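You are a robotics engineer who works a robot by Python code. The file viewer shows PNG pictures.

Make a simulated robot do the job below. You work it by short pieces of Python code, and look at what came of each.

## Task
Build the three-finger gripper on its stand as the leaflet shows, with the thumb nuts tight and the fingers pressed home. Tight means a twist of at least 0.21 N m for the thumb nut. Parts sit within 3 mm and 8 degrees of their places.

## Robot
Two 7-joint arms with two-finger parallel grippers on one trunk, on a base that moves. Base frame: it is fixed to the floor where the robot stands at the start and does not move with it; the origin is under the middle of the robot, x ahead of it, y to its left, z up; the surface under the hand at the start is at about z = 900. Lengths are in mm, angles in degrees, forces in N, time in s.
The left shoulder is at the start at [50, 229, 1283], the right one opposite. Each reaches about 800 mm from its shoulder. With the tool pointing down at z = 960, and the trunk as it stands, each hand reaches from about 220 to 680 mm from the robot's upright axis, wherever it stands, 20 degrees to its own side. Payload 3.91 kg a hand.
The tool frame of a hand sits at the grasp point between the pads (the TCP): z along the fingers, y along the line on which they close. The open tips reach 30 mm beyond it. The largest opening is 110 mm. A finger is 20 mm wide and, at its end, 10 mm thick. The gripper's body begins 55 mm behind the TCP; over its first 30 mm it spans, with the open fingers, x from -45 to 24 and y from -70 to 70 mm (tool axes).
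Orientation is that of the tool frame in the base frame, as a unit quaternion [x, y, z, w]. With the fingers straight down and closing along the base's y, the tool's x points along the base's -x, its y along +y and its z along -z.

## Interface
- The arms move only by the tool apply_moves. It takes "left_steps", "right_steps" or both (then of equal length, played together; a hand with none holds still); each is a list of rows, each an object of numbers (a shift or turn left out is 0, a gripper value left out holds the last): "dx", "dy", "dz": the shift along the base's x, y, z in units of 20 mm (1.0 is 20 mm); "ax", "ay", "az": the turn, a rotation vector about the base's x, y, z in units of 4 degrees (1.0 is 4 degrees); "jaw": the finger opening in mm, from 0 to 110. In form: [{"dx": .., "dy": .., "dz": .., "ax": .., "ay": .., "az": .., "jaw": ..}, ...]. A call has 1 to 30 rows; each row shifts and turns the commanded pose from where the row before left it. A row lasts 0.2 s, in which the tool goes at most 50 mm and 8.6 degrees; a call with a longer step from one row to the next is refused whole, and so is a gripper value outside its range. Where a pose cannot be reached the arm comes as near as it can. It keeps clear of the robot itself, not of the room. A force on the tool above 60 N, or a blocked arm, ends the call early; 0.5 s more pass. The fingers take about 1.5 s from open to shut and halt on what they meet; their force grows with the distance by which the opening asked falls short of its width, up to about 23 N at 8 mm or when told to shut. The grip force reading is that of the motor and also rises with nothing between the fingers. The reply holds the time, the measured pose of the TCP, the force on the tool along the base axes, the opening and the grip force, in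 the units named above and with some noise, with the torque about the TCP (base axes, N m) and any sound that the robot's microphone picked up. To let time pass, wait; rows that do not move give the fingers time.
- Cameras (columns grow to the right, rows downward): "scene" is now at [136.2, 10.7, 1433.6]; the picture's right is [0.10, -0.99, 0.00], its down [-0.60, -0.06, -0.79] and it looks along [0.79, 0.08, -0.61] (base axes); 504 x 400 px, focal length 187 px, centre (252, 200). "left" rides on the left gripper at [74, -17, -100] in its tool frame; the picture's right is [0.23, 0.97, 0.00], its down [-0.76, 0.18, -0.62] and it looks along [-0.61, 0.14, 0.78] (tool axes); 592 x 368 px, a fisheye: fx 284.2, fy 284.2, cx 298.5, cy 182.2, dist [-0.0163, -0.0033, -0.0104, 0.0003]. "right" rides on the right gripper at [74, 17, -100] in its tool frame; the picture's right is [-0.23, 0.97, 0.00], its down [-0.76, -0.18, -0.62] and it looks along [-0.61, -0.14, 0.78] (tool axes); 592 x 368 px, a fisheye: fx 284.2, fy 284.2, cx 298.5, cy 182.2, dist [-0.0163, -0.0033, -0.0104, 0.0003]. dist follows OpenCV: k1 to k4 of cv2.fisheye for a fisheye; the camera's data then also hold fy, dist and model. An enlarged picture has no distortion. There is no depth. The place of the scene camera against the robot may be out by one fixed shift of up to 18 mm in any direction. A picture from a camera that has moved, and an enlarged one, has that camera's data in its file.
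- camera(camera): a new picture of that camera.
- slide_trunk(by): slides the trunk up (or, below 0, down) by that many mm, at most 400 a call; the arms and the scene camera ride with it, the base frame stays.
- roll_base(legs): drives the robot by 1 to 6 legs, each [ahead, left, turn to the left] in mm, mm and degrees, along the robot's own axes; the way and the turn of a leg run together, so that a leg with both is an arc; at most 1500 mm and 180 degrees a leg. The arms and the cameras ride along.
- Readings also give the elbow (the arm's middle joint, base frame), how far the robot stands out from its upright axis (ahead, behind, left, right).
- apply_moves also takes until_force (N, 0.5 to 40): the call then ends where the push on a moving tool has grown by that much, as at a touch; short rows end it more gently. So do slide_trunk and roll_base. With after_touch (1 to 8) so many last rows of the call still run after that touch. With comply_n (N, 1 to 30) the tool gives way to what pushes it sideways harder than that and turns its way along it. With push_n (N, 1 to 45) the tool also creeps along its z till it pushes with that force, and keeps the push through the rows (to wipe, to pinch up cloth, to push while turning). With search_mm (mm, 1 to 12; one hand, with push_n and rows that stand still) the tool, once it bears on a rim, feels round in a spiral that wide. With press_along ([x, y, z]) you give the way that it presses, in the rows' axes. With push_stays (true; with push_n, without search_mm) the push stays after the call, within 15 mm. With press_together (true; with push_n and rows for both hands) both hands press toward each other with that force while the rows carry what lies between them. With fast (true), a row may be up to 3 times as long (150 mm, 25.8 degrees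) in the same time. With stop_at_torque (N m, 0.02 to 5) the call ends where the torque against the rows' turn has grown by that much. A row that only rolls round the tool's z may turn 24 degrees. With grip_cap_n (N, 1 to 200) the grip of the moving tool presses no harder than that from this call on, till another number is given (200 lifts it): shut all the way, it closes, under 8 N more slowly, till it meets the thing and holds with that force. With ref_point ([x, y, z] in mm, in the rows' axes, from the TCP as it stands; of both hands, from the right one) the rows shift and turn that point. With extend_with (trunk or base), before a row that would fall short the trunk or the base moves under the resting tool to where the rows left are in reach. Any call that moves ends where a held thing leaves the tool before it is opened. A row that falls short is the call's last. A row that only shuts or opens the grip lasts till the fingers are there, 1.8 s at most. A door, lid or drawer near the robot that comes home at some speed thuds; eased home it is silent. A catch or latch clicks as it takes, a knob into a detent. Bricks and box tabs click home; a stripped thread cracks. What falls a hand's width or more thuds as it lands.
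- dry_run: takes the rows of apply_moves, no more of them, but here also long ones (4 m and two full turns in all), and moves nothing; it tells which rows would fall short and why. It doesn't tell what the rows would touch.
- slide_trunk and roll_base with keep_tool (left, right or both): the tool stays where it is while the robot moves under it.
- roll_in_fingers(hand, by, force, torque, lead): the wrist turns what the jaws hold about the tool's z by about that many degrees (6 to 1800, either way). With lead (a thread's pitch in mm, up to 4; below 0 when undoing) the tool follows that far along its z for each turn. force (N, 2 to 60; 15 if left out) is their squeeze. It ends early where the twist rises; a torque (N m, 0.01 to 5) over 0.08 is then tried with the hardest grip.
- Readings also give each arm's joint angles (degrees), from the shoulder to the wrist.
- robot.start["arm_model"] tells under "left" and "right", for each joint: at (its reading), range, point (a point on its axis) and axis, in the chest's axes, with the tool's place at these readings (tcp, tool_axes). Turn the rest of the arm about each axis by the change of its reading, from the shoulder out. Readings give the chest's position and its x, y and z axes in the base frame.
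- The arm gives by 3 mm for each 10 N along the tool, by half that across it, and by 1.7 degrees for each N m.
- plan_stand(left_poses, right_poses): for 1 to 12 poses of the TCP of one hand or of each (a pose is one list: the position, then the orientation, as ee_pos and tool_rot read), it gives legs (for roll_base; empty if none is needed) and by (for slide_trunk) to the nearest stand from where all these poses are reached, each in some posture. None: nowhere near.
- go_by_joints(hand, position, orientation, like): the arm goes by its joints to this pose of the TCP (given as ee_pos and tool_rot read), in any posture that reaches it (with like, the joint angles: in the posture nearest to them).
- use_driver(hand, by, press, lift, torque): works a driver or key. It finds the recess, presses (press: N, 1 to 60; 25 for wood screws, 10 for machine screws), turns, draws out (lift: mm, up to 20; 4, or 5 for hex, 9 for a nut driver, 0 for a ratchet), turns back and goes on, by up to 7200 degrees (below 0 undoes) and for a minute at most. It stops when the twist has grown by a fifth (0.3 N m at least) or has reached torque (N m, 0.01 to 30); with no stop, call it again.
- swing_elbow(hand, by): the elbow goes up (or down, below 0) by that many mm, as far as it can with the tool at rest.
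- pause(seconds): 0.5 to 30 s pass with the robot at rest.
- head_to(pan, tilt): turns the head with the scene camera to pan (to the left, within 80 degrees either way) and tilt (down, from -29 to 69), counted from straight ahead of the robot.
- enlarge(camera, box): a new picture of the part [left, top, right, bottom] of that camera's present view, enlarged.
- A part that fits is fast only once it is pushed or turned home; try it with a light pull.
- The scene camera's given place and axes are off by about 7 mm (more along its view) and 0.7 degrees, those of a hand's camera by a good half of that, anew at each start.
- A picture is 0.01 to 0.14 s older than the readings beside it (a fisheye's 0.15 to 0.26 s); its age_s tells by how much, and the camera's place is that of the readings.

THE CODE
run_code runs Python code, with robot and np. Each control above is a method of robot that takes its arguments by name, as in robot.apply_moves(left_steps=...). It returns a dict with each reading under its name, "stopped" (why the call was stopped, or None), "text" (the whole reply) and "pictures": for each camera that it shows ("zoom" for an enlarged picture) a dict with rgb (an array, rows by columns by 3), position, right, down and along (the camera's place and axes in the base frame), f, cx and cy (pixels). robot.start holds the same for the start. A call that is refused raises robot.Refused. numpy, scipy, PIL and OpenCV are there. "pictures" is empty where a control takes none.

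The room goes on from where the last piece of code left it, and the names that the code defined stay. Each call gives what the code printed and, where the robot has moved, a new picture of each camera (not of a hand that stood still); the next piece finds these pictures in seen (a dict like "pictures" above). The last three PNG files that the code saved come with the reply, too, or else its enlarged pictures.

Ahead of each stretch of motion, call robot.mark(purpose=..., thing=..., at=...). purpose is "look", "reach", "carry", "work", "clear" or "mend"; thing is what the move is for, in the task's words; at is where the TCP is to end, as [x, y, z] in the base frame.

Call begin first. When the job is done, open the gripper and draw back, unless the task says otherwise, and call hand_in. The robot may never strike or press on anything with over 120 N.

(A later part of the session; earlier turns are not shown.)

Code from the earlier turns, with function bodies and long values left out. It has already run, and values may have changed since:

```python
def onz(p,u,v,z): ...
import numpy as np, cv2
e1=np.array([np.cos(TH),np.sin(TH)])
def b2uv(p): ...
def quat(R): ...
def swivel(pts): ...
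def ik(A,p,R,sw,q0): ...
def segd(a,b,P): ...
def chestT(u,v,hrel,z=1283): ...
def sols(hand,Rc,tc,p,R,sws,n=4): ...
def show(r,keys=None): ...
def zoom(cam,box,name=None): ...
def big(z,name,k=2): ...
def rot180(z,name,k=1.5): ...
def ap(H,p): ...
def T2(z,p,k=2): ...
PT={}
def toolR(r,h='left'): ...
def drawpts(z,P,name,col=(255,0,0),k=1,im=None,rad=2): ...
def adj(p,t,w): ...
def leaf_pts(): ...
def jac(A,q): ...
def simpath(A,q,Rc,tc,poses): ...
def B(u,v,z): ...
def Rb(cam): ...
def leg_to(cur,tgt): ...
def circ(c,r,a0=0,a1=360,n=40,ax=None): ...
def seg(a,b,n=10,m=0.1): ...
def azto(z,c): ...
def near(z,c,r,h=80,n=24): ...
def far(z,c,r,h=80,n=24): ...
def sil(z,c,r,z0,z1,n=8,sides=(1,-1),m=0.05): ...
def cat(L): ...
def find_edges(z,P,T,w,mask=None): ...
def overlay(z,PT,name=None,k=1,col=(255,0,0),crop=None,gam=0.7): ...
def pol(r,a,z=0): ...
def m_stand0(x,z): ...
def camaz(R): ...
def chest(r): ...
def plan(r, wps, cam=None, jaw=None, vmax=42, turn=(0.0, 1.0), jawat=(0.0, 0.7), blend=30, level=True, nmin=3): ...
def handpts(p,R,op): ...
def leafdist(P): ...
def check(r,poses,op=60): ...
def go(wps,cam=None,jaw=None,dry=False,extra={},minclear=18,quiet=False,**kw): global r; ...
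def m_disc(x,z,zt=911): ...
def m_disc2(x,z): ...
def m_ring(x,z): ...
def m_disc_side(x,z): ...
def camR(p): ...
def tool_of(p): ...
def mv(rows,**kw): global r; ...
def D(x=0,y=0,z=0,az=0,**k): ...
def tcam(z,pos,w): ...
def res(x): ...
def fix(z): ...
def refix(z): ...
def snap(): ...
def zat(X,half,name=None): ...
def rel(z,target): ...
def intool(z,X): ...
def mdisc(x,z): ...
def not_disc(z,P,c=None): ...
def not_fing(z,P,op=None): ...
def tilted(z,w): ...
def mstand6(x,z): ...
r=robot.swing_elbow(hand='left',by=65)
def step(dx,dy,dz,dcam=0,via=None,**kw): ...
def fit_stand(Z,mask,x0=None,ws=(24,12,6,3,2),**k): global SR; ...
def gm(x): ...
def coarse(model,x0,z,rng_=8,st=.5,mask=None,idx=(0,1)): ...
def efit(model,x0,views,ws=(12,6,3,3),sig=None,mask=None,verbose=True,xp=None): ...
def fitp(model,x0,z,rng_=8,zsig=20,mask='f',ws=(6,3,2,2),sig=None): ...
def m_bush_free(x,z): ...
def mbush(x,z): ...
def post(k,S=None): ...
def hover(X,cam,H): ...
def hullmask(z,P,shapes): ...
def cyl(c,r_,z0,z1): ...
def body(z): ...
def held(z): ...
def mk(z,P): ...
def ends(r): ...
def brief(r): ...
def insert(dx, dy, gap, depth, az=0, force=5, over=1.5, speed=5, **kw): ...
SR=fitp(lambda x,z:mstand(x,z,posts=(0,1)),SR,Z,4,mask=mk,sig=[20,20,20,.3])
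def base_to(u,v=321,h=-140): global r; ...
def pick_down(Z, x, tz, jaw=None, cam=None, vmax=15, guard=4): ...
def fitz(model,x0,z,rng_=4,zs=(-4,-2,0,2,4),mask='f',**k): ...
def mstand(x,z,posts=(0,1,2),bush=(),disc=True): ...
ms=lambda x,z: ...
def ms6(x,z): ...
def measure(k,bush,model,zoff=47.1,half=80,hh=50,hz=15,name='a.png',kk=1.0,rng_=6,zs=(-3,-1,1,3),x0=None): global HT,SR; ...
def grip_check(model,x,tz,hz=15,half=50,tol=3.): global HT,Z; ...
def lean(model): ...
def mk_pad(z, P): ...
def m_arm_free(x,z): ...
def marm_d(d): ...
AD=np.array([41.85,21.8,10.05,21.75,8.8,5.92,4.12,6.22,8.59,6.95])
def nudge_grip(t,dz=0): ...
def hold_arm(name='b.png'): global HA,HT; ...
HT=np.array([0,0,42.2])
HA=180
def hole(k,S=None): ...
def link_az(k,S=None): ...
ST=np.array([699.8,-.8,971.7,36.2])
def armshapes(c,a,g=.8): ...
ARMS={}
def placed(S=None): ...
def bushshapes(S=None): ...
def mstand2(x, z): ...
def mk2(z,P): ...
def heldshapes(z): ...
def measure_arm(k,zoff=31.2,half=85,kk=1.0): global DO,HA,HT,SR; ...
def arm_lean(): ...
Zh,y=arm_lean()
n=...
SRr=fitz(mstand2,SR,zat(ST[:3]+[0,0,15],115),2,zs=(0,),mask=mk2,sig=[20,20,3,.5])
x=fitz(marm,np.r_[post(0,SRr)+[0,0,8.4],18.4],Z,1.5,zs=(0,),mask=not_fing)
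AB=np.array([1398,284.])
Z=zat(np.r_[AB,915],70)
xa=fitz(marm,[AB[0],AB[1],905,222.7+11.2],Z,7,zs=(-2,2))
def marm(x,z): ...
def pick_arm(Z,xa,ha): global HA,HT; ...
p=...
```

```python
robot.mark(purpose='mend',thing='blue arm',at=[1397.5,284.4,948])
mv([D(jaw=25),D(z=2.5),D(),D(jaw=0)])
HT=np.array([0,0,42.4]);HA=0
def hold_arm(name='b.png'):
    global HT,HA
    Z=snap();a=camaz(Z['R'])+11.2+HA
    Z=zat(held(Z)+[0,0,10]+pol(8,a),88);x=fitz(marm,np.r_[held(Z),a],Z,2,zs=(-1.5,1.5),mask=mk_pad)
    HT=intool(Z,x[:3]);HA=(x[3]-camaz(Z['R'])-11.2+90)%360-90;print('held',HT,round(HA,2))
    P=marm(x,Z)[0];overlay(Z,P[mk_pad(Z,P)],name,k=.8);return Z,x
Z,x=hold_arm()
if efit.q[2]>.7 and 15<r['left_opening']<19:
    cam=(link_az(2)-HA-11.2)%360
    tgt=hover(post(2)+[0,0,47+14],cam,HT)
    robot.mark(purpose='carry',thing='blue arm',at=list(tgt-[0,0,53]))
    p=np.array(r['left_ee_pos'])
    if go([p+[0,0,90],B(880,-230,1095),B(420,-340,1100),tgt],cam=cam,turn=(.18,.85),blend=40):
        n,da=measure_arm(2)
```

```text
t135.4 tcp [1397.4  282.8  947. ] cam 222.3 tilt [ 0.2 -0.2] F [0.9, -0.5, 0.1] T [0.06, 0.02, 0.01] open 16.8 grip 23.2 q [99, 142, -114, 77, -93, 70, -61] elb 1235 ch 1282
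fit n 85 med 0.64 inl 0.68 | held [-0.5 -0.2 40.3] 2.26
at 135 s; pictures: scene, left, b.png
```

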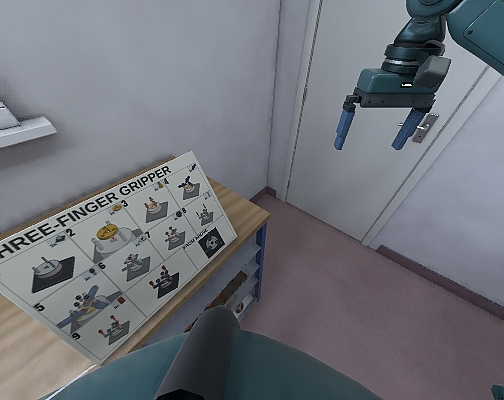

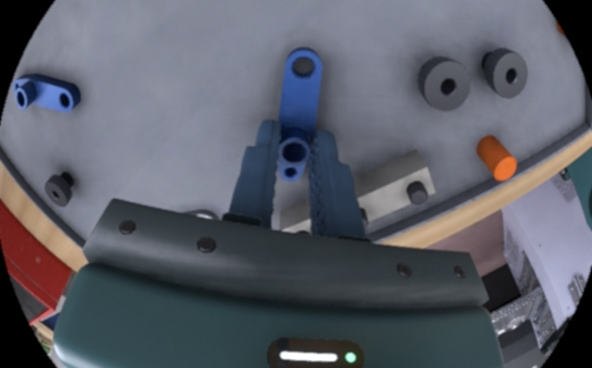

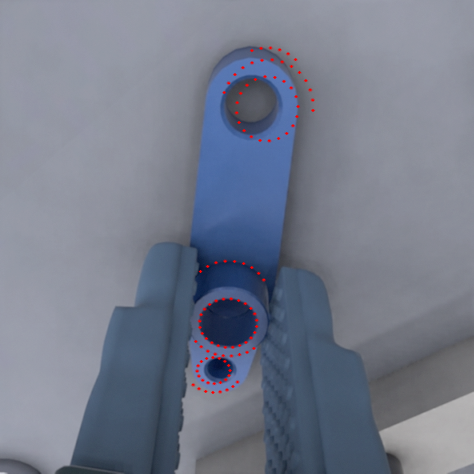

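```python
def hold_arm(name='b.png',das=(0,)):
    global HT,HA
    Z=snap();a=camaz(Z['R'])+11.2+HA
    Z=zat(held(Z)+[0,0,10]+pol(8,a),88);best=None
    for d in das:
        x=fitz(marm,np.r_[held(Z),a+d],Z,1,zs=(-1.5,1.5),mask=mk_pad);sc=efit.q[0]*efit.q[2]-10*efit.q[1]
        if best is None or sc>best[0]:best=(sc,x,efit.q)
    x=best[1];efit.q=best[2]
    HT=intool(Z,x[:3]);HA=(x[3]-camaz(Z['R'])-11.2+90)%360-90;print('held',HT,round(HA,2))
    P=marm(x,Z)[0];overlay(Z,P[mk_pad(Z,P)],name,k=.8);return Z,x
Z,x=hold_arm(das=(2,4,6))
if efit.q[2]>.75:
    cam=(link_az(2)-HA-11.2)%360
    tgt=hover(post(2)+[0,0,47+14],cam,HT)
    robot.mark(purpose='carry',thing='blue arm',at=list(tgt-[0,0,53]))
    p=np.array(r['left_ee_pos'])
    if go([p+[0,0,90],B(880,-230,1095),B(420,-340,1100),tgt],cam=cam,turn=(.18,.85),blend=40):
        n,da=measure_arm(2);Zh,y=arm_lean()
```

```text
fit n 107 med 0.48 inl 0.90 | fit n 106 med 0.48 inl 0.91 | fit n 106 med 0.48 inl 0.90 | held [-0.9 -0.2 41. ] 6.42
24 rows; arm clear 42 hand clear 43 short 0.0 q end [ 85.  35. -83.  45. -96.  91.  27.]
t140.6 tcp [ 705.6  -36.4 1076.9] cam 236.9 tilt [-0.1  0.2] F [0.4, 0.3, -0.6] T [0.03, 0.0, -0.04] open 16.8 grip 23.3 q [81, 34, -72, 45, -104, 94, 26] elb 1251 ch 1286
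fit n 65 med 0.14 inl 0.98 | fit n 64/210 med 0.12 inl 1.00 | [698.7  -1.7 971.4  36.2] disc [0.75, -0.18, -0.71, -0.64]
fit n 106 med 0.41 inl 0.86 | held [-0.8 -0.2 40.8] 6.44
need [-2.88, -1.87, -32.13] turn 0.84 link az 255.3 span 21.66
fit n 77/114 med 0.44 inl 0.87 | lean fit [-0.5 -0.2 40.5] [254.54, -0.96, 0.46]
at 141 s; pictures: scene, left, b.png, a.png
```

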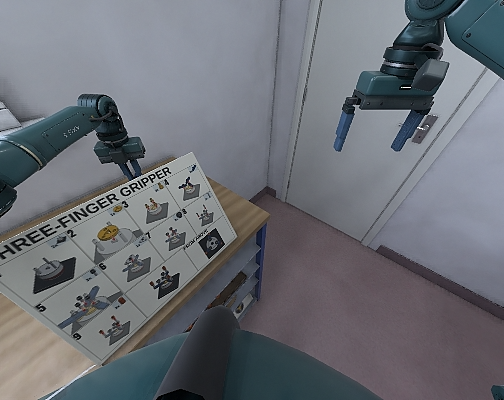

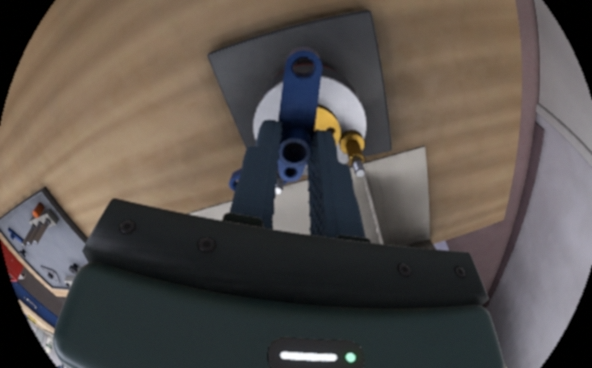

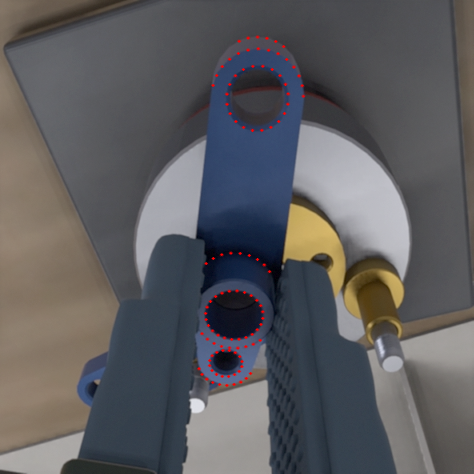

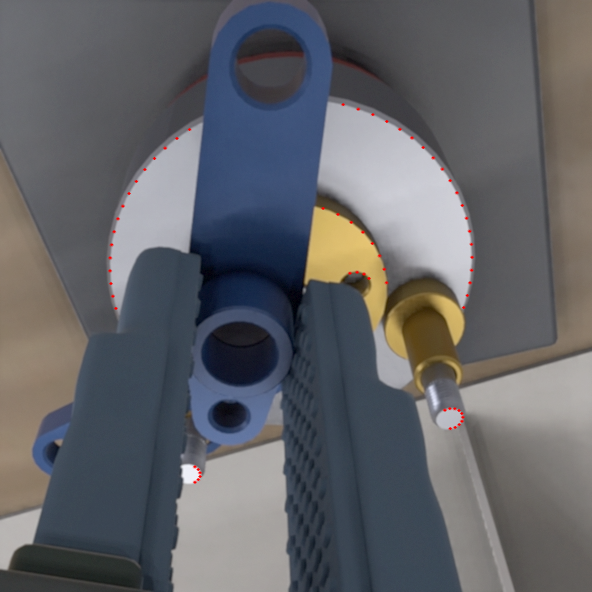

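```python
DOk=np.array([.74,-.35,-.72,0]);DO=DOk.copy()
r=robot.swing_elbow(hand='left',by=75);brief(r)
step(-2.9,-1.9,-12,dcam=1.0,via=[(-2.5,-1.6,-4)],vmax=6,blend=3,quiet=True,extra=dict(until_force=5))
n,da=measure_arm(2);DO=DOk.copy();Zh,y=arm_lean();print(post(2,SR)+[0,0,31.2]-y[:3],link_az(2,SR))
```

```text
t142.3 tcp [ 704.8  -36.6 1076.7] cam 236.8 tilt [-0.1  0.2] F [0.2, -0.2, -0.5] T [0.01, 0.03, -0.02] open 16.8 grip 22.7 q [101, 31, -126, 45, -61, 76, 24] elb 1328 ch 1284
t143.7 tcp [ 702.8  -36.9 1062.4] cam 237.9 tilt [-0.   0.3] F [-0.9, 0.2, -0.9] T [0.0, 0.01, -0.05] open 16.8 grip 22.9 q [99, 31, -124, 43, -63, 76, 25] elb 1316 ch 1285
fit n 38 med 0.12 inl 1.00 | fit n 40/210 med 0.12 inl 1.00 | [702.1   0.8 971.4  36.2] disc [0.8, -0.24, -0.7, 0.0]
fit n 105 med 0.43 inl 0.88 | held [-0.8 -0.2 40.8] 6.48
need [1.88, 1.08, -19.39] turn -0.84 link az 254.7 span 21.75
fit n 76/114 med 0.44 inl 0.88 | lean fit [-0.5 -0.2 40.6] [255.61, -0.93, 0.36]
[  2.    1.4 -19.6] 254.79215666255203
at 144 s; pictures: scene, left, b.png, a.png
```

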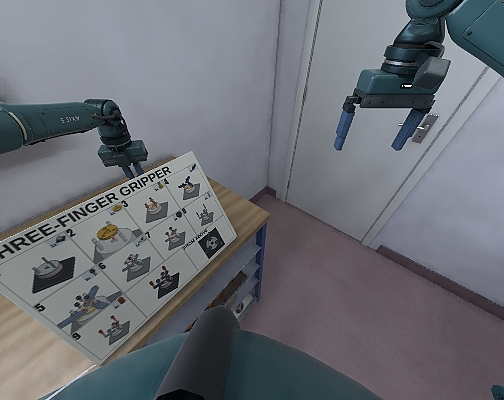

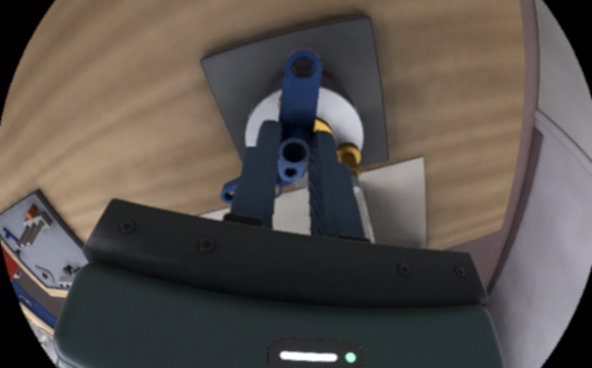

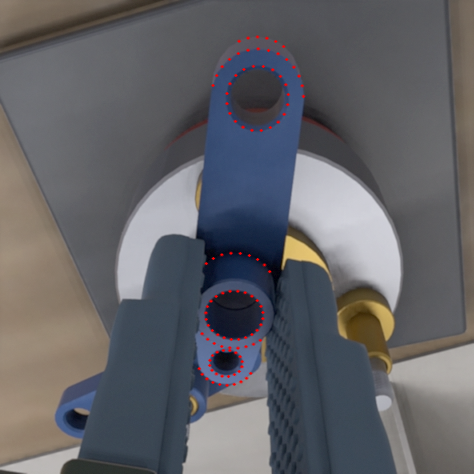

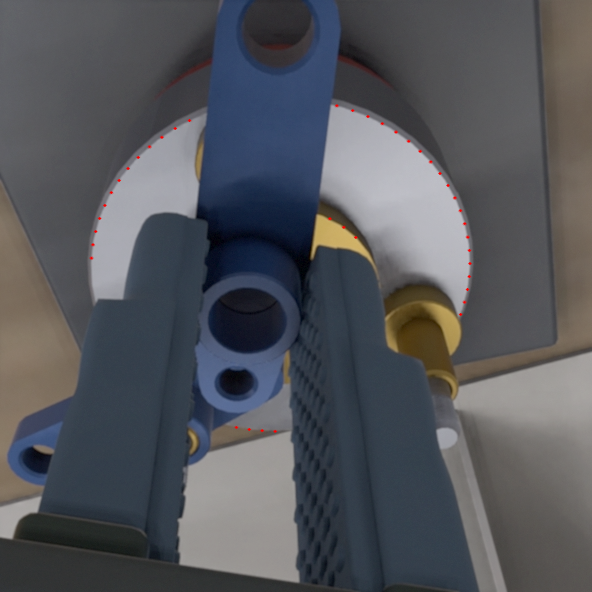

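```python
robot.mark(purpose='carry',thing='blue arm',at=[705,-36,1021])
insert(1.9,1.25,19.5,22.8,az=-.6,force=7,over=2)
n,da=measure_arm(2,zoff=8.4,half=115);DO=DOk.copy()
```

```text
t146.7 tcp [ 703.   -37.1 1021.1] cam 237.4 tilt [-0.2 -0.1] F [0.7, -1.3, 4.4] T [-0.05, -0.06, -0.01] open 16.8 grip 22.8 q [94, 30, -123, 42, -63, 72, 24] elb 1291 ch 1285
fit n 30 med 0.22 inl 0.90 | fit n 30/210 med 0.19 inl 0.93 | [699.5  -3.  973.5  36.2] disc [0.74, -0.35, -0.72, 0.0]
fit n 106 med 0.66 inl 0.77 | held [-0.8  0.  40.9] 6.83
need [0.88, -1.77, 0.21] turn -0.65 link az 254.8 span 21.63
at 147 s; pictures: scene, left, b.png, a.png
```

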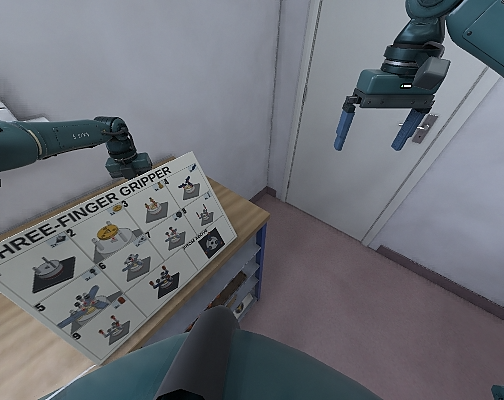

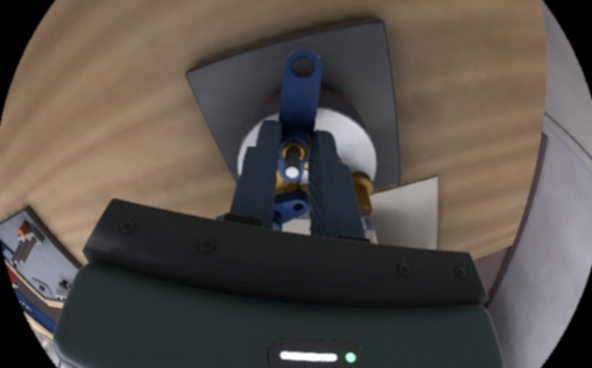

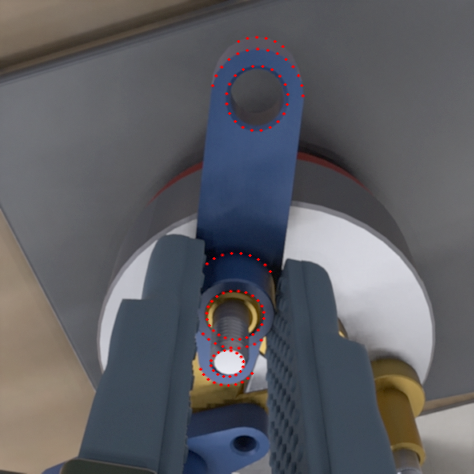

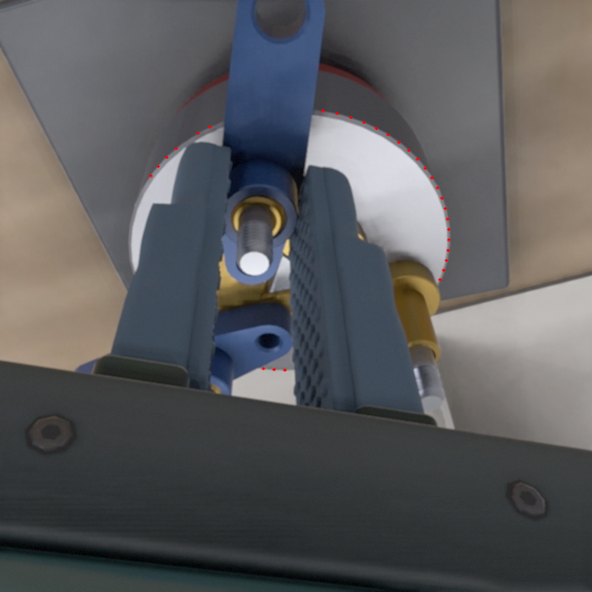

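```python
ARMS[2]=255.4
robot.mark(purpose='clear',thing='blue arm',at=[703,-37,1095])
mv([D(0,-.2,.8),D(jaw=29),D(z=10),D(z=22),D(z=26),D(z=16)])
AC=np.array([1551.8,156.5])
robot.mark(purpose='reach',thing='blue arm',at=[AC[0],AC[1],948])
base_to(685,v=319)
go([B(900,-325,1095),np.r_[AC,1040],np.r_[AC,990]],cam=305.2,turn=(0,.8),blend=36)
Z=zat(np.r_[AC,915],75)
xa=fitz(marm,[AC[0],AC[1],905,136.4],Z,7,zs=(-2,2));print(xa,intool(Z,xa[:3]))
overlay(Z,marm(xa,Z),'a.png',k=.7)
```

```text
t148.4 tcp [ 701.8  -38.7 1094.2] cam 237.4 tilt [-0.2 -0.1] F [1.5, 0.3, 0.3] T [0.01, -0.03, 0.01] open 28.7 grip 0.1 q [102, 32, -122, 44, -64, 80, 25] elb 1327 ch 1285
t150.3 tcp [ 870.1   -7.  1093.7] cam 237.6 tilt [-0.2 -0.1] F [0.0, 0.0, 0.0] T [0.01, 0.0, 0.0] open 28.7 grip 0.0 q [102, 32, -122, 44, -64, 80, 25] elb 1328 ch 1284
  base [687.8 315.7] -140.0
21 rows; arm clear 117 hand clear 103 short 0.0 q end [ 132.  120. -110.   52. -116.   91.   20.]
t155.5 tcp [1550.6  152.5  989. ] cam 305.1 tilt [ 0.  -0.3] F [0.1, 0.2, 0.1] T [-0.01, -0.03, -0.02] open 28.7 grip 0.0 q [122, 118, -113, 51, -104, 85, 22] elb 1207 ch 1283
fit n 111 med 0.17 inl 1.00 | [1551.6  159.   904.4  135.1] [-2.9 -4.6 83.6]
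at 156 s; pictures: scene, right, left, a.png
```

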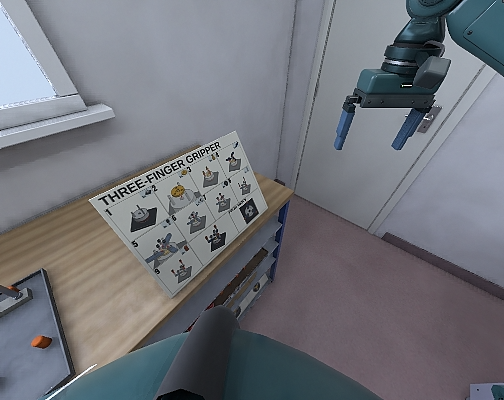

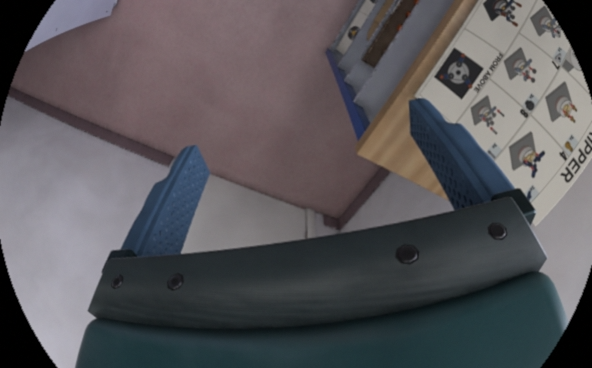

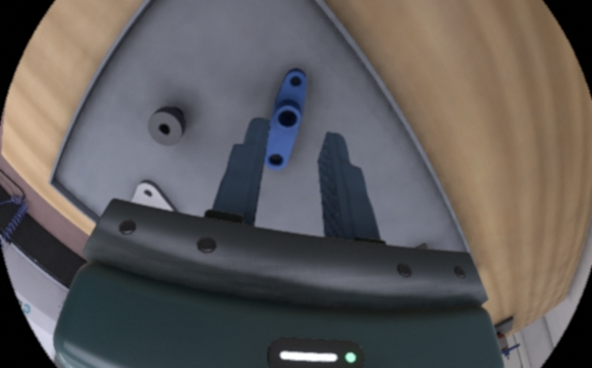

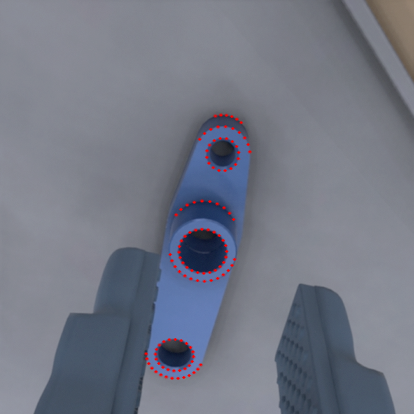

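```python
def pick_arm(Z,xa,ha):
    global HT,HA
    xa=xa.copy()
    pick_down(Z,xa,43.3,cam=(xa[3]-11.2-ha)%360,jaw=28)
    Z=zat(xa[:3]+[0,0,10],75);x=fitz(marm,xa,Z,4);t=intool(Z,x[:3]);print('before grip',t)
    overlay(Z,marm(x,Z),'a.png',k=.6)
    if efit.q[2]>.7 and np.hypot(*t[:2])<4 and 40.5<t[2]<47 and not r['stopped']:
        dz=float(np.clip(43.2-t[2],-3,3));dz=dz if abs(dz)>1 else 0
        nudge_grip(t,dz);HT=np.array([0,0,t[2]+dz]);HT[0]=t[0] if max(np.hypot(*t[:2]),abs(dz))<=.9 else 0;HA=ha
        hold_arm(das=(-6,-3,0,3,6));return efit.q[2]>.7 and 15<r['left_opening']<19
    return False
if pick_arm(Z,xa,180):
    cam=(link_az(1)-HA-11.2)%360
    tgt=hover(post(1)+[0,0,47+18],cam,HT);du=687.8-520
    robot.mark(purpose='carry',thing='blue arm',at=list(tgt-[0,0,57]))
    p=np.array(r['left_ee_pos'])
    go([p+[0,0,90],B(980,-305,1090),tgt+np.r_[e1*du,0]],cam=cam,blend=36)
```

```text
t157.8 tcp [1551.7  160.4  948.9] cam 304.0 tilt [-0.1 -0.1] F [0.2, 0.2, -0.1] T [-0.01, -0.02, -0.01] open 28.7 grip 0.1 q [126, 119, -121, 49, -103, 80, 20] elb 1194 ch 1283
fit n 111 med 0.17 inl 0.97 | before grip [ 2.7  0.8 42.7]
t158.5 tcp [1552.9  157.5  948.6] cam 304.0 tilt [-0.1 -0.1] F [0.9, 0.6, -0.1] T [0.02, 0.01, 0.02] open 17.1 grip 22.6 q [127, 118, -122, 48, -103, 80, 19] elb 1198 ch 1283
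fit n 86 med 0.35 inl 0.88 | fit n 90 med 0.28 inl 0.97 | fit n 90 med 0.29 inl 0.97 | fit n 91 med 0.31 inl 0.97 | fit n 82 med 0.76 inl 0.70 | held [ 0.  -0.1 43. ] 179.62
23 rows; arm clear 94 hand clear 39 short 0.0 q end [ 100.   34. -113.   58.  -73.   79.  108.]
t163.5 tcp [ 829.4   48.  1080.9] cam 306.7 tilt [ 0.  -0.3] F [0.6, 0.3, -0.7] T [-0.04, 0.03, -0.05] open 17.2 grip 23.1 q [99, 34, -110, 58, -76, 81, 109] elb 1313 ch 1281
at 164 s; pictures: scene, left, a.png, b.png
```

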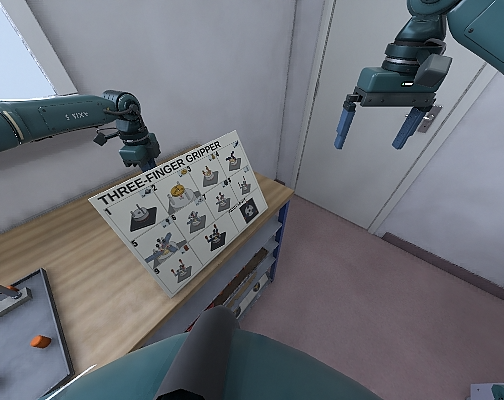

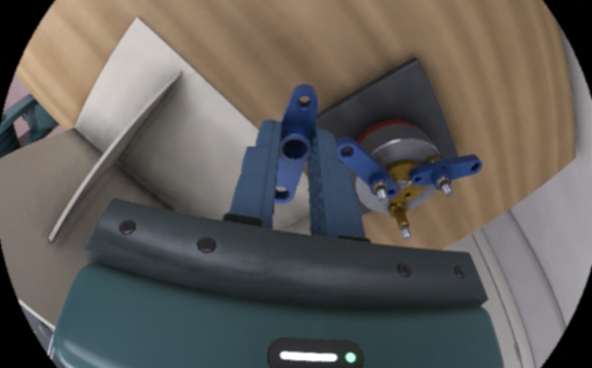

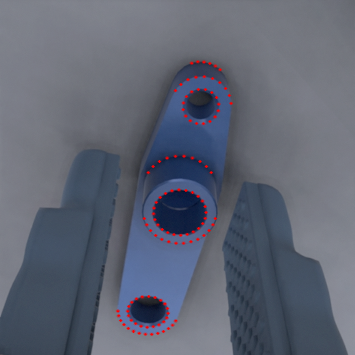

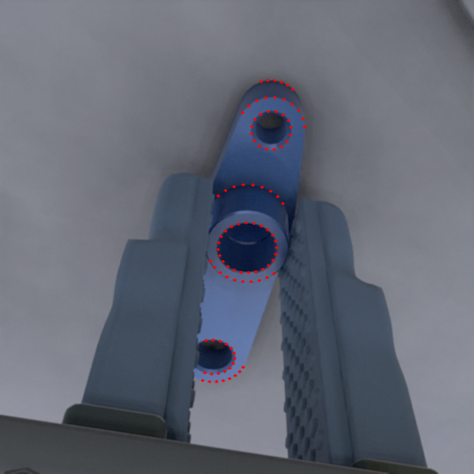

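```python
base_to(520,v=316)
n,da=measure_arm(1);Zh,y=arm_lean();print(post(1,SR)+[0,0,31.2]-y[:3],link_az(1,SR))
```

```text
t165.5 tcp [ 662.1   12.3 1081.6] cam 306.7 tilt [ 0.  -0.3] F [-0.3, -0.4, -0.3] T [0.02, -0.02, -0.02] open 17.2 grip 22.9 q [99, 34, -110, 58, -76, 81, 109] elb 1314 ch 1282
  base [518.4 319.1] -140.0
fit n 112 med 0.48 inl 0.93 | fit n 114/210 med 0.44 inl 0.90 | [698.5  -1.2 971.1  36.2] disc [0.81, -0.31, -0.82, -0.02]
fit n 91 med 0.40 inl 0.88 | held [-0.1 -0.1 43.3] 179.56
need [4.06, 1.45, -35.6] turn 0.33 link az 137.8 span 22.59
fit n 92/114 med 0.33 inl 0.87 | lean fit [ 0.3 -0.1 42.6] [497.58, -0.38, -0.22]
[  3.8   1.7 -36.2] 137.77968209841976
at 165 s; pictures: scene, right, left, b.png, a.png
```

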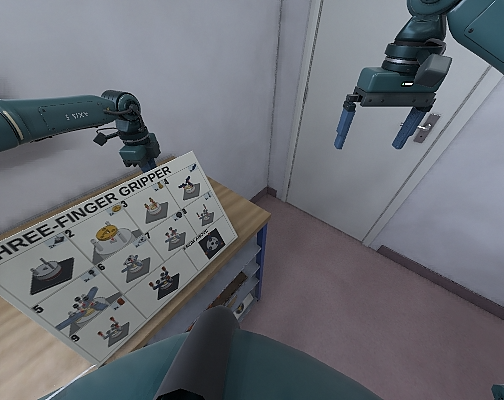

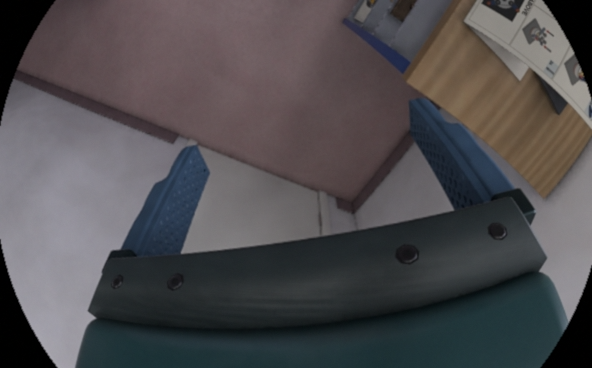

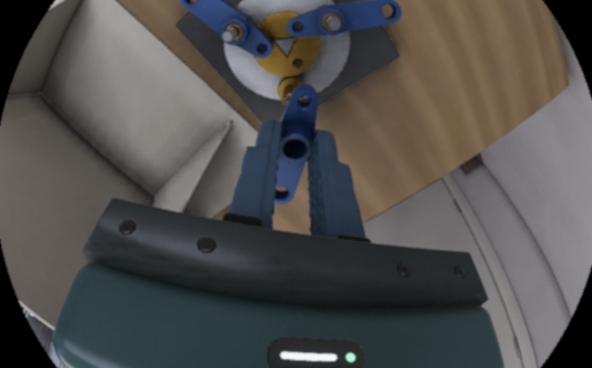

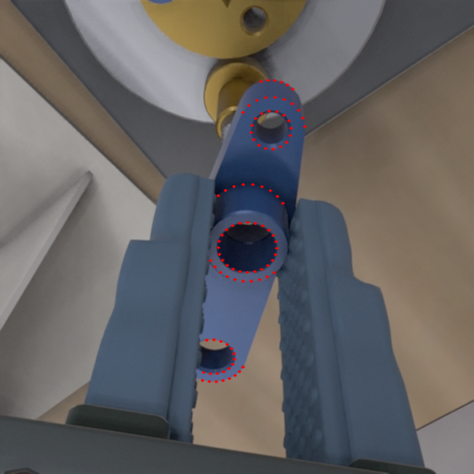

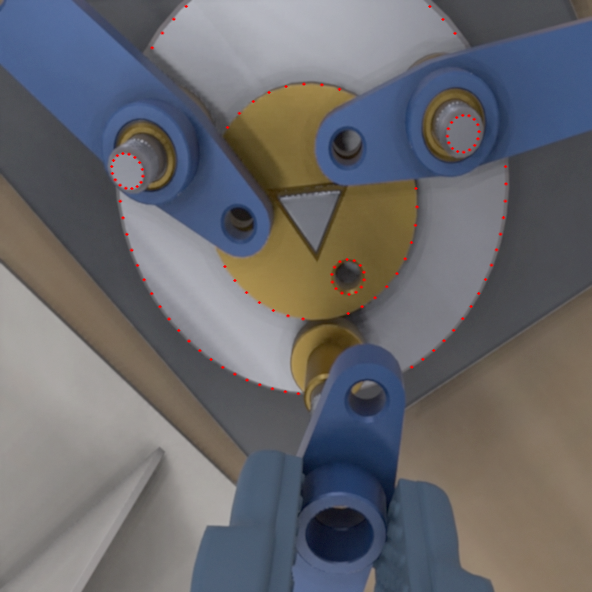

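```python
mv([D(2.4,1,-4,az=.2),D(1.5,.55,-5)]+[D(z=-5)]*4+[D(z=-3.9)]+[D(z=-2)]*4+[D(z=-5)]*2+[D(z=-3.8)]+[D(z=-2)]*3,until_force=7)
n,da=measure_arm(1,zoff=8.4,half=115)
```

```text
t169.2 tcp [ 666.1   14.4 1023.7] cam 306.7 tilt [-0.  -0.4] F [1.6, -2.3, 3.1] T [0.01, -0.03, 0.01] open 17.2 grip 22.6 q [93, 34, -111, 58, -78, 75, 109] elb 1284 ch 1282
fit n 94 med 0.48 inl 0.83 | fit n 92/210 med 0.44 inl 0.84 | [699.6  -0.6 972.   36. ] disc [0.79, -0.3, -0.92, -0.02]
fit n 93 med 0.46 inl 0.84 | held [-0.2 -0.  43.6] 179.57
need [1.1, -0.2, 1.13] turn 0.07 link az 137.5 span 22.57
at 169 s; pictures: scene, left, b.png, a.png
```

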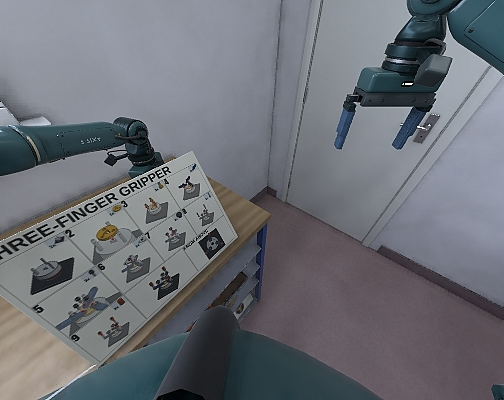

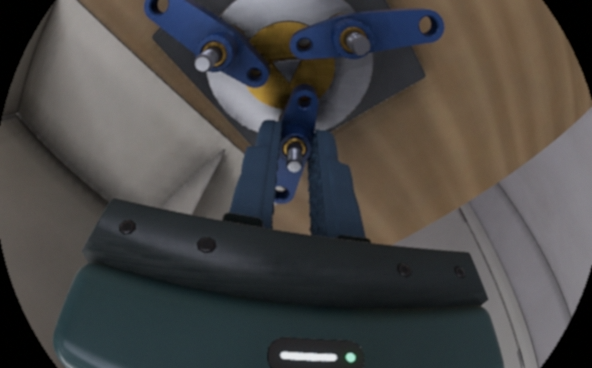

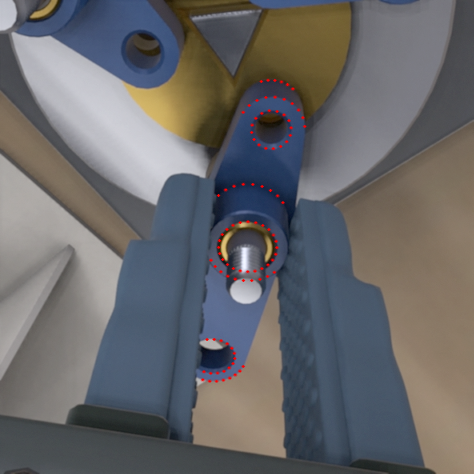

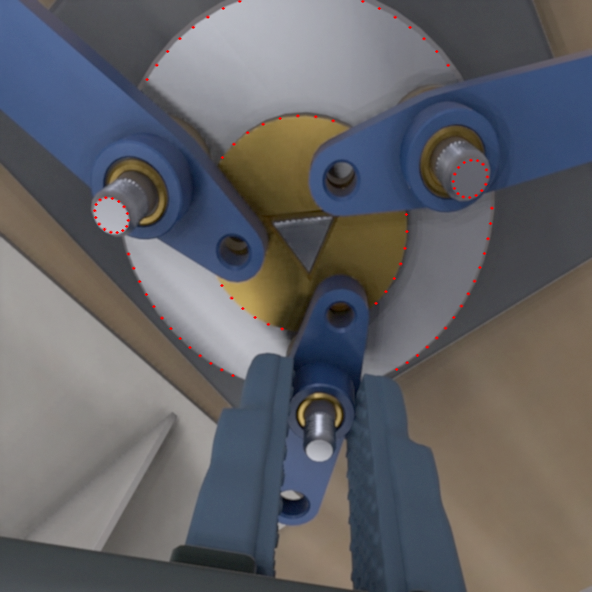

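```python
ARMS[1]=137.5;DO=np.array([.78,-.32,-.75,0])
robot.mark(purpose='clear',thing='blue arm',at=[666,14,1095])
mv([D(.3,-.4,.6),D(jaw=28),D(z=10),D(z=22),D(z=25),D(z=15)])
PINS=[PT[k][:2]+[3.5,-1] for k in('pinA','pinB','pinC')]
robot.mark(purpose='reach',thing='pin',at=[PINS[2][0],PINS[2][1],958])
base_to(411,v=317,h=-125)
Z=zat(ST[:3]+[0,0,15],120);ZST1=Z
go([B(600,-310,1095),B(950,-150,1075),np.r_[PINS[2],1035],np.r_[PINS[2],995]],cam=262,jaw=24,turn=(0,.8),blend=36)
Z=zat(np.r_[PINS[2],930],45,'a.png');Zw=zat(np.r_[PINS[1],925],120,'b.png')
```

```text
t171.0 tcp [ 664.9   13.7 1094. ] cam 306.7 tilt [-0.  -0.4] F [0.7, -0.7, -1.0] T [-0.01, 0.0, 0.01] open 27.9 grip 0.1 q [100, 35, -109, 60, -76, 82, 110] elb 1319 ch 1282
t172.7 tcp [ 738.5  -27.4 1093. ] cam 321.8 tilt [ 0.1 -0.4] F [-0.7, 1.0, 0.2] T [0.04, -0.02, -0.02] open 27.9 grip 0.2 q [100, 35, -109, 60, -76, 82, 110] elb 1320 ch 1281
  base [413.1 310.3] -124.8
23 rows; arm clear 96 hand clear 69 short 0.0 q end [ 113.  129. -103.   58. -104.   87.  -42.]
t178.2 tcp [1419.6  347.7  995.6] cam 262.3 tilt [-0.3 -0.2] F [0.1, 0.0, 0.8] T [-0.02, 0.0, 0.02] open 24.0 grip 0.1 q [109, 128, -104, 58, -100, 85, -41] elb 1217 ch 1279
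at 178 s; pictures: scene, right, left, a.png, b.png
```

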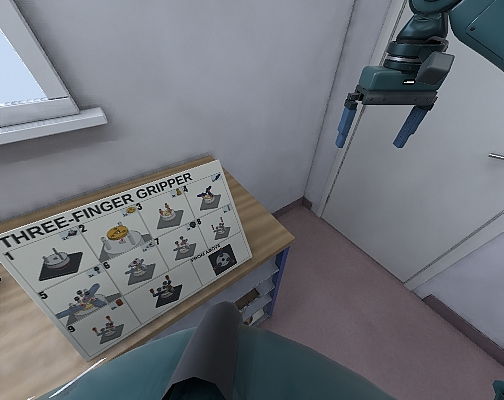

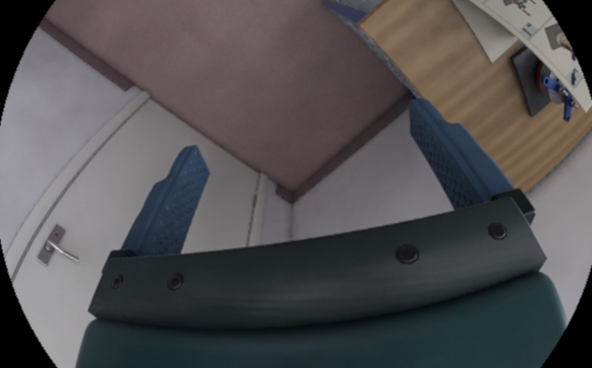

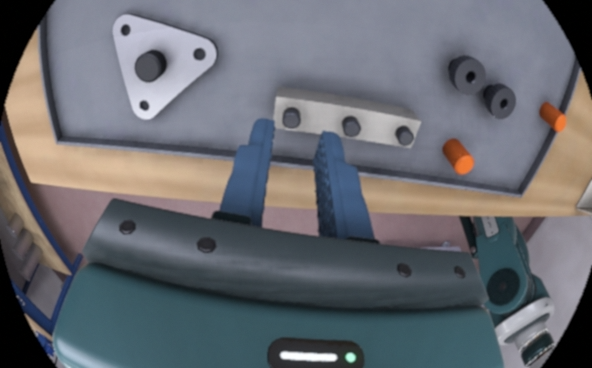

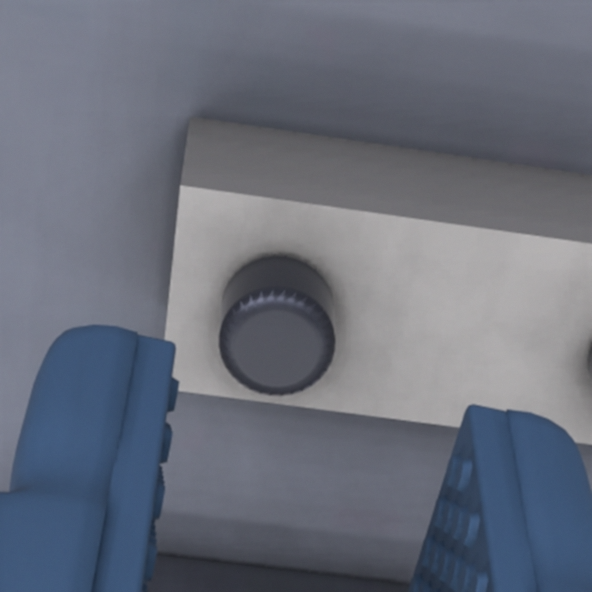

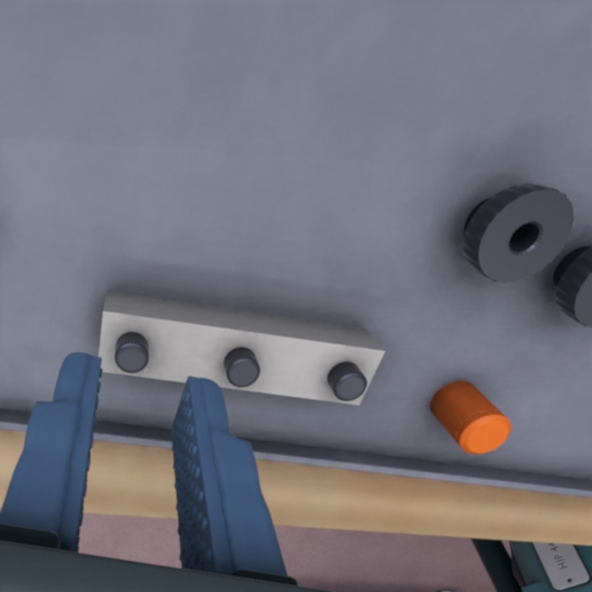

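```python
ZP1=Z
Lw=snap()
for n_,uv,zz in[('cover',(149,67),926),('nutB',(470,76),928),('nutA',(504,103),928),('capB',(463,165),932),('capA',(559,124),932)]:
    X=onz(Lw,*uv,zz);PT[n_]=X;print(n_,X,b2uv(X))
ZCOV=zat(PT['cover']-[0,0,12],62);ZNB=zat(PT['nutB']-[0,0,10],45);ZCB=zat(PT['capB']-[0,0,12],32)
b0=onz(Z,190,120,904.5);print('block bottom corner',b0)
for h in(18,20,22,24): print(h,onz(Z,181,185,904.5+h)-b0, np.linalg.norm(onz(Zw,103,310,904.5+h)-onz(Zw,385,351,904.5+h)),np.linalg.norm(onz(Z,181,185,904.5+h)-onz(Z,165,391,904.5+h)))
def m_pin_free(x,z):
    cx,cy,z0,rh,hh,rt=x;c=np.array([cx,cy,z0])
    return cat([near(z,c,rh,75,16),sil(z,c,rh,z0+1,z0+hh-1.5,4),far(z,c+[0,0,hh-1],rh,75,16),circ(c+[0,0,hh],rt,n=20)])
for h in(20,22):
    c=onz(Z,277,342,904.5+h+9)
    y=efit(m_pin_free,[c[0],c[1],904.5+h,6.2,9,4.8],[Z],ws=(8,5,3,2),sig=[5,5,.01,1,2,1]);print(np.round(y,2).tolist())
overlay(Z,m_pin_free(y,Z),'a.png')
```

```text
cover [1524.8  336.2  926. ] [1153.3 -141.5]
nutB [1314.4  278.2  928. ] [ 935.6 -157.5]
nutA [1271.2  282.2  928. ] [ 894.  -145.2]
capB [1279.5  344.2  932. ] [914.2 -86. ]
capA [1189.6  265.2  932. ] [ 810.6 -146.1]
block bottom corner [1435.1  340.3  904.5]
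18 [-0.1  0.5 18. ] 105.66704821804491 24.024205425749752
20 [ 0.  -0.3 20. ] 104.46504637208919 23.75092118287232
22 [ 0.1 -1.1 22. ] 103.26304452613391 23.4776369399948
24 [ 0.2 -1.9 24. ] 102.0610426801784 23.204352697117336
fit n 60/60 med 0.50 inl 0.80 | [1421.89, 350.43, 924.5, 6.16, 8.76, 4.82]
fit n 59/60 med 0.49 inl 0.81 | [1422.12, 349.54, 926.5, 6.09, 8.62, 4.78]
at 178 s; pictures: a.png
```

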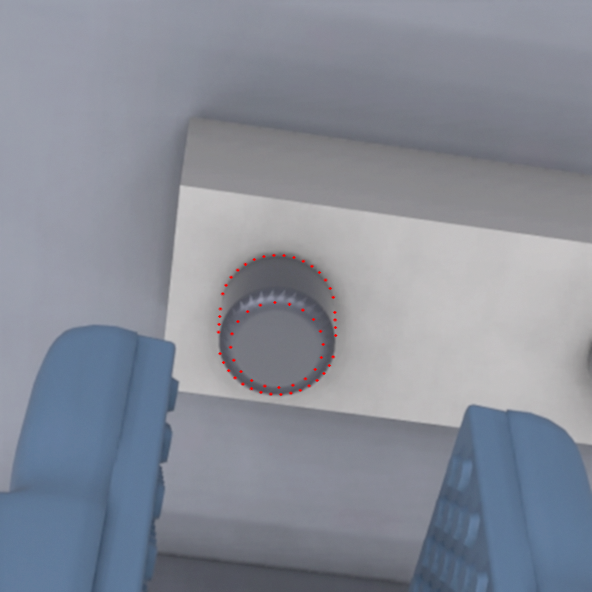

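```python
xp=np.array([1421.9,350.5,924.])
d=np.r_[xp[:2],962]-Z['tcp']
mv([D(d[0]*.6,d[1]*.6,-6,jaw=21),D(d[0]*.4,d[1]*.4,-10),D(z=d[2]+16+5),D(z=-5)]+[D(z=-2)]*7+[D(z=1.5)],until_force=3,after_touch=1)
Z=zat(xp+[0,0,5],42)
def m_pin_free(x,z):
    cx,cy,z0,rh,hh,rt=x;c=np.array([cx,cy,z0])
    return cat([near(z,c,rh,75,16),sil(z,c,rh,z0+1,z0+hh-1.5,4),far(z,c+[0,0,hh-1],rh,75,16),circ(c+[0,0,hh],rt,n=20)])
for dz in(31,31.5,32):
    z0=Z['tcp'][2]-dz
    x=coarse(m_pin_free,np.r_[xp[:2],z0,6.1,8.8,4.8],Z,4,mask=not_fing)
    y=efit(m_pin_free,x,[Z],ws=(6,4,3,2),sig=[5,5,.01,1,2,1]);print(np.round(y,2).tolist(),intool(Z,y[:3]))
overlay(Z,m_pin_free(y,Z),'a.png')
```

```text
t181.6 tcp [1424.   352.1  957.7] cam 261.7 tilt [-0.5 -0.2] F [-0.6, 0.2, -0.1] T [-0.03, 0.0, -0.01] open 21.1 grip 0.0 q [114, 128, -110, 54, -101, 81, -44] elb 1203 ch 1279
  >> ['a touch in row 10; it went on from row 12']
fit n 59/60 med 0.35 inl 0.93 | [1421.44, 349.2, 927.89, 5.8, 9.77, 4.37] [ 2.9  1.7 31. ]
fit n 59/60 med 0.55 inl 0.81 | [1421.52, 349.01, 927.39, 5.83, 10.57, 4.36] [ 3.1  1.6 31.5]
fit n 59/60 med 0.40 inl 0.90 | [1421.27, 349.76, 926.89, 5.86, 9.77, 4.4] [ 2.3  1.8 32. ]
at 182 s; pictures: scene, left, a.png
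```

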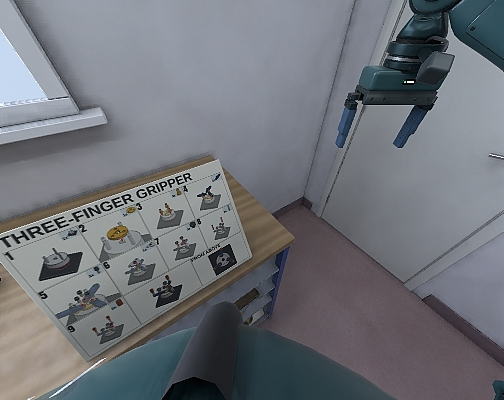

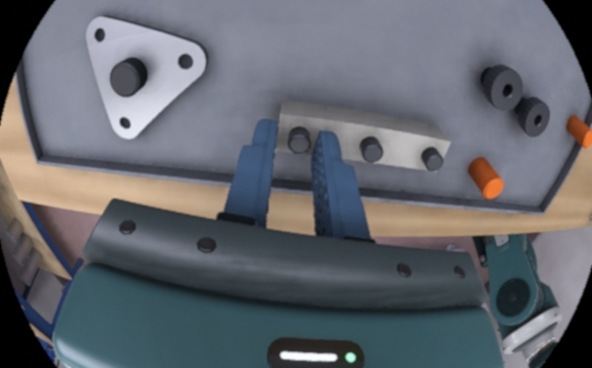

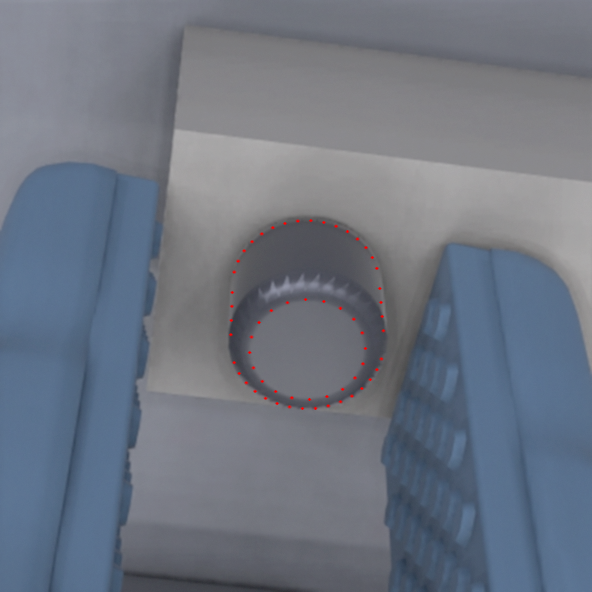

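```python
Zb=zat(xp+[-35,-8,0],125)
for dz in(31,32,33,34):
    z0=Z['tcp'][2]-dz;print(dz,np.linalg.norm(onz(Z,175,129,z0)-onz(Z,147,391,z0)).round(2),end='; ')
def mblock(x,z):
    c=np.array(x[:3]);u=pol(1,x[3]);n=pol(1,x[3]+90);L,W=x[4],x[5]
    C=[c+u*L/2*a+n*W/2*b for a,b in((1,1),(1,-1),(-1,-1),(-1,1))]
    return cat([seg(C[i],C[i-1],14 if i%2==0 else 6) for i in range(4)])
z0=Z['tcp'][2]-32
xk=fitp(mblock,np.r_[np.r_[1421.3,349.6]-pol(40,8.5)[:2],z0,8.5,104,24],Zb,3,sig=[5,5,.01,3,3,1]);print(np.round(xk,2).tolist())
PINS=[xk[:2]+pol(40*i,xk[3])[:2] for i in(-1,0,1)];print(PINS)
robot.mark(purpose='reach',thing='pin',at=[1421.3,349.6,957])
nudge_grip([2.2,1.7])
def mpinhead(x,z):
    c=np.array(x[:3]);return cat([near(z,c,6,55,14),far(z,c+[0,0,8.8],5.95,55,14),circ(c+[0,0,9.8],4.45,n=24)])
Zh=zat(xp+[0,0,5],42);x=fitp(mpinhead,Zh['tcp']+Zh['R']@[0,0,32],Zh,2.5,zsig=.01,mask=mk_pad);HT=intool(Zh,x);print(HT)
overlay(Zh,mpinhead(x,Zh),'a.png',k=.8)
```

```text
31 23.3; 32 23.48; 33 23.65; 34 23.82; fit n 30/40 med 0.04 inl 0.93 | [1381.32, 343.85, 926.89, 7.89, 104.61, 23.54]
[array([1341.7,  338.4]), array([1381.3,  343.9]), array([1420.9,  349.3])]
t182.3 tcp [1421.3  349.6  960.4] cam 261.7 tilt [-0.4 -0.1] F [1.1, -0.4, 0.4] T [0.03, 0.02, -0.03] open 10.5 grip 23.4 q [114, 128, -110, 55, -101, 81, -43] elb 1206 ch 1279
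fit n 42/52 med 1.04 inl 0.60 | [ 2.5 -0.4 32. ]
at 182 s; pictures: scene, left, a.png
```

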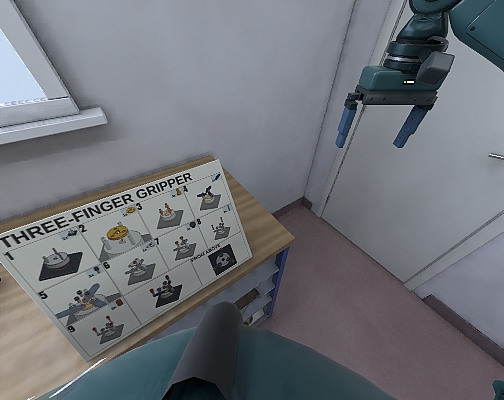

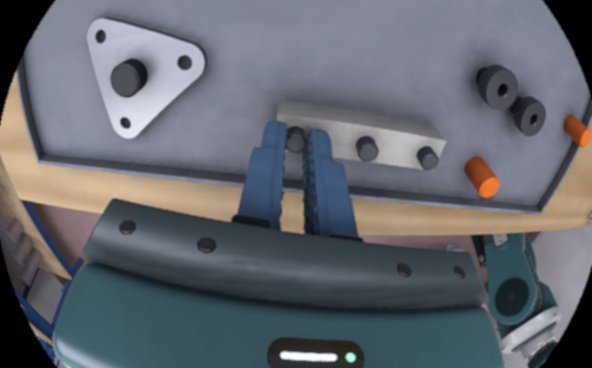

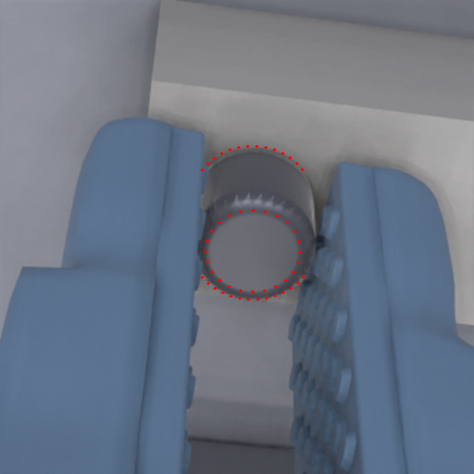

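```python
def mblock2(x,z): return mblock(np.r_[x[:4],104.61,23.54],z)
Zb=zat(xp+[-35,-8,0],125)
xk2=fitz(mblock2,xk[:4],Zb,2,zs=(-2,0,2));print(xk2,intool(Zb,xk2[:3]+pol(40,xk2[3])))
dz=intool(Zb,xk2[:3]+pol(40,xk2[3]))[2]
def m_pin_free(x,z):
    cx,cy,z0,rh,hh,rt=x;c=np.array([cx,cy,z0])
    return cat([near(z,c,rh,55,14),far(z,c+[0,0,hh-1],rh,55,14),circ(c+[0,0,hh],rt,n=24)])
y=efit(m_pin_free,np.r_[Zh['tcp']+Zh['R']@[1,0,dz],6,9.5,4.5],[Zh],ws=(10,6,3,2),sig=[5,5,.01,.05,2,1],mask=mk_pad);print(np.round(y,2).tolist(),intool(Zh,y[:3]))
overlay(Zh,m_pin_free(y,Zh),'a.png',k=1)
```

```text
fit n 30 med 0.06 inl 0.93 | [1380.8  343.2  923.5    7.7] [ 1.1  0.7 34.9]
fit n 45/52 med 0.61 inl 0.87 | [1421.24, 348.58, 923.5, 5.92, 10.45, 4.37] [ 1.1 -0.  34.9]
at 182 s; pictures: a.png
```

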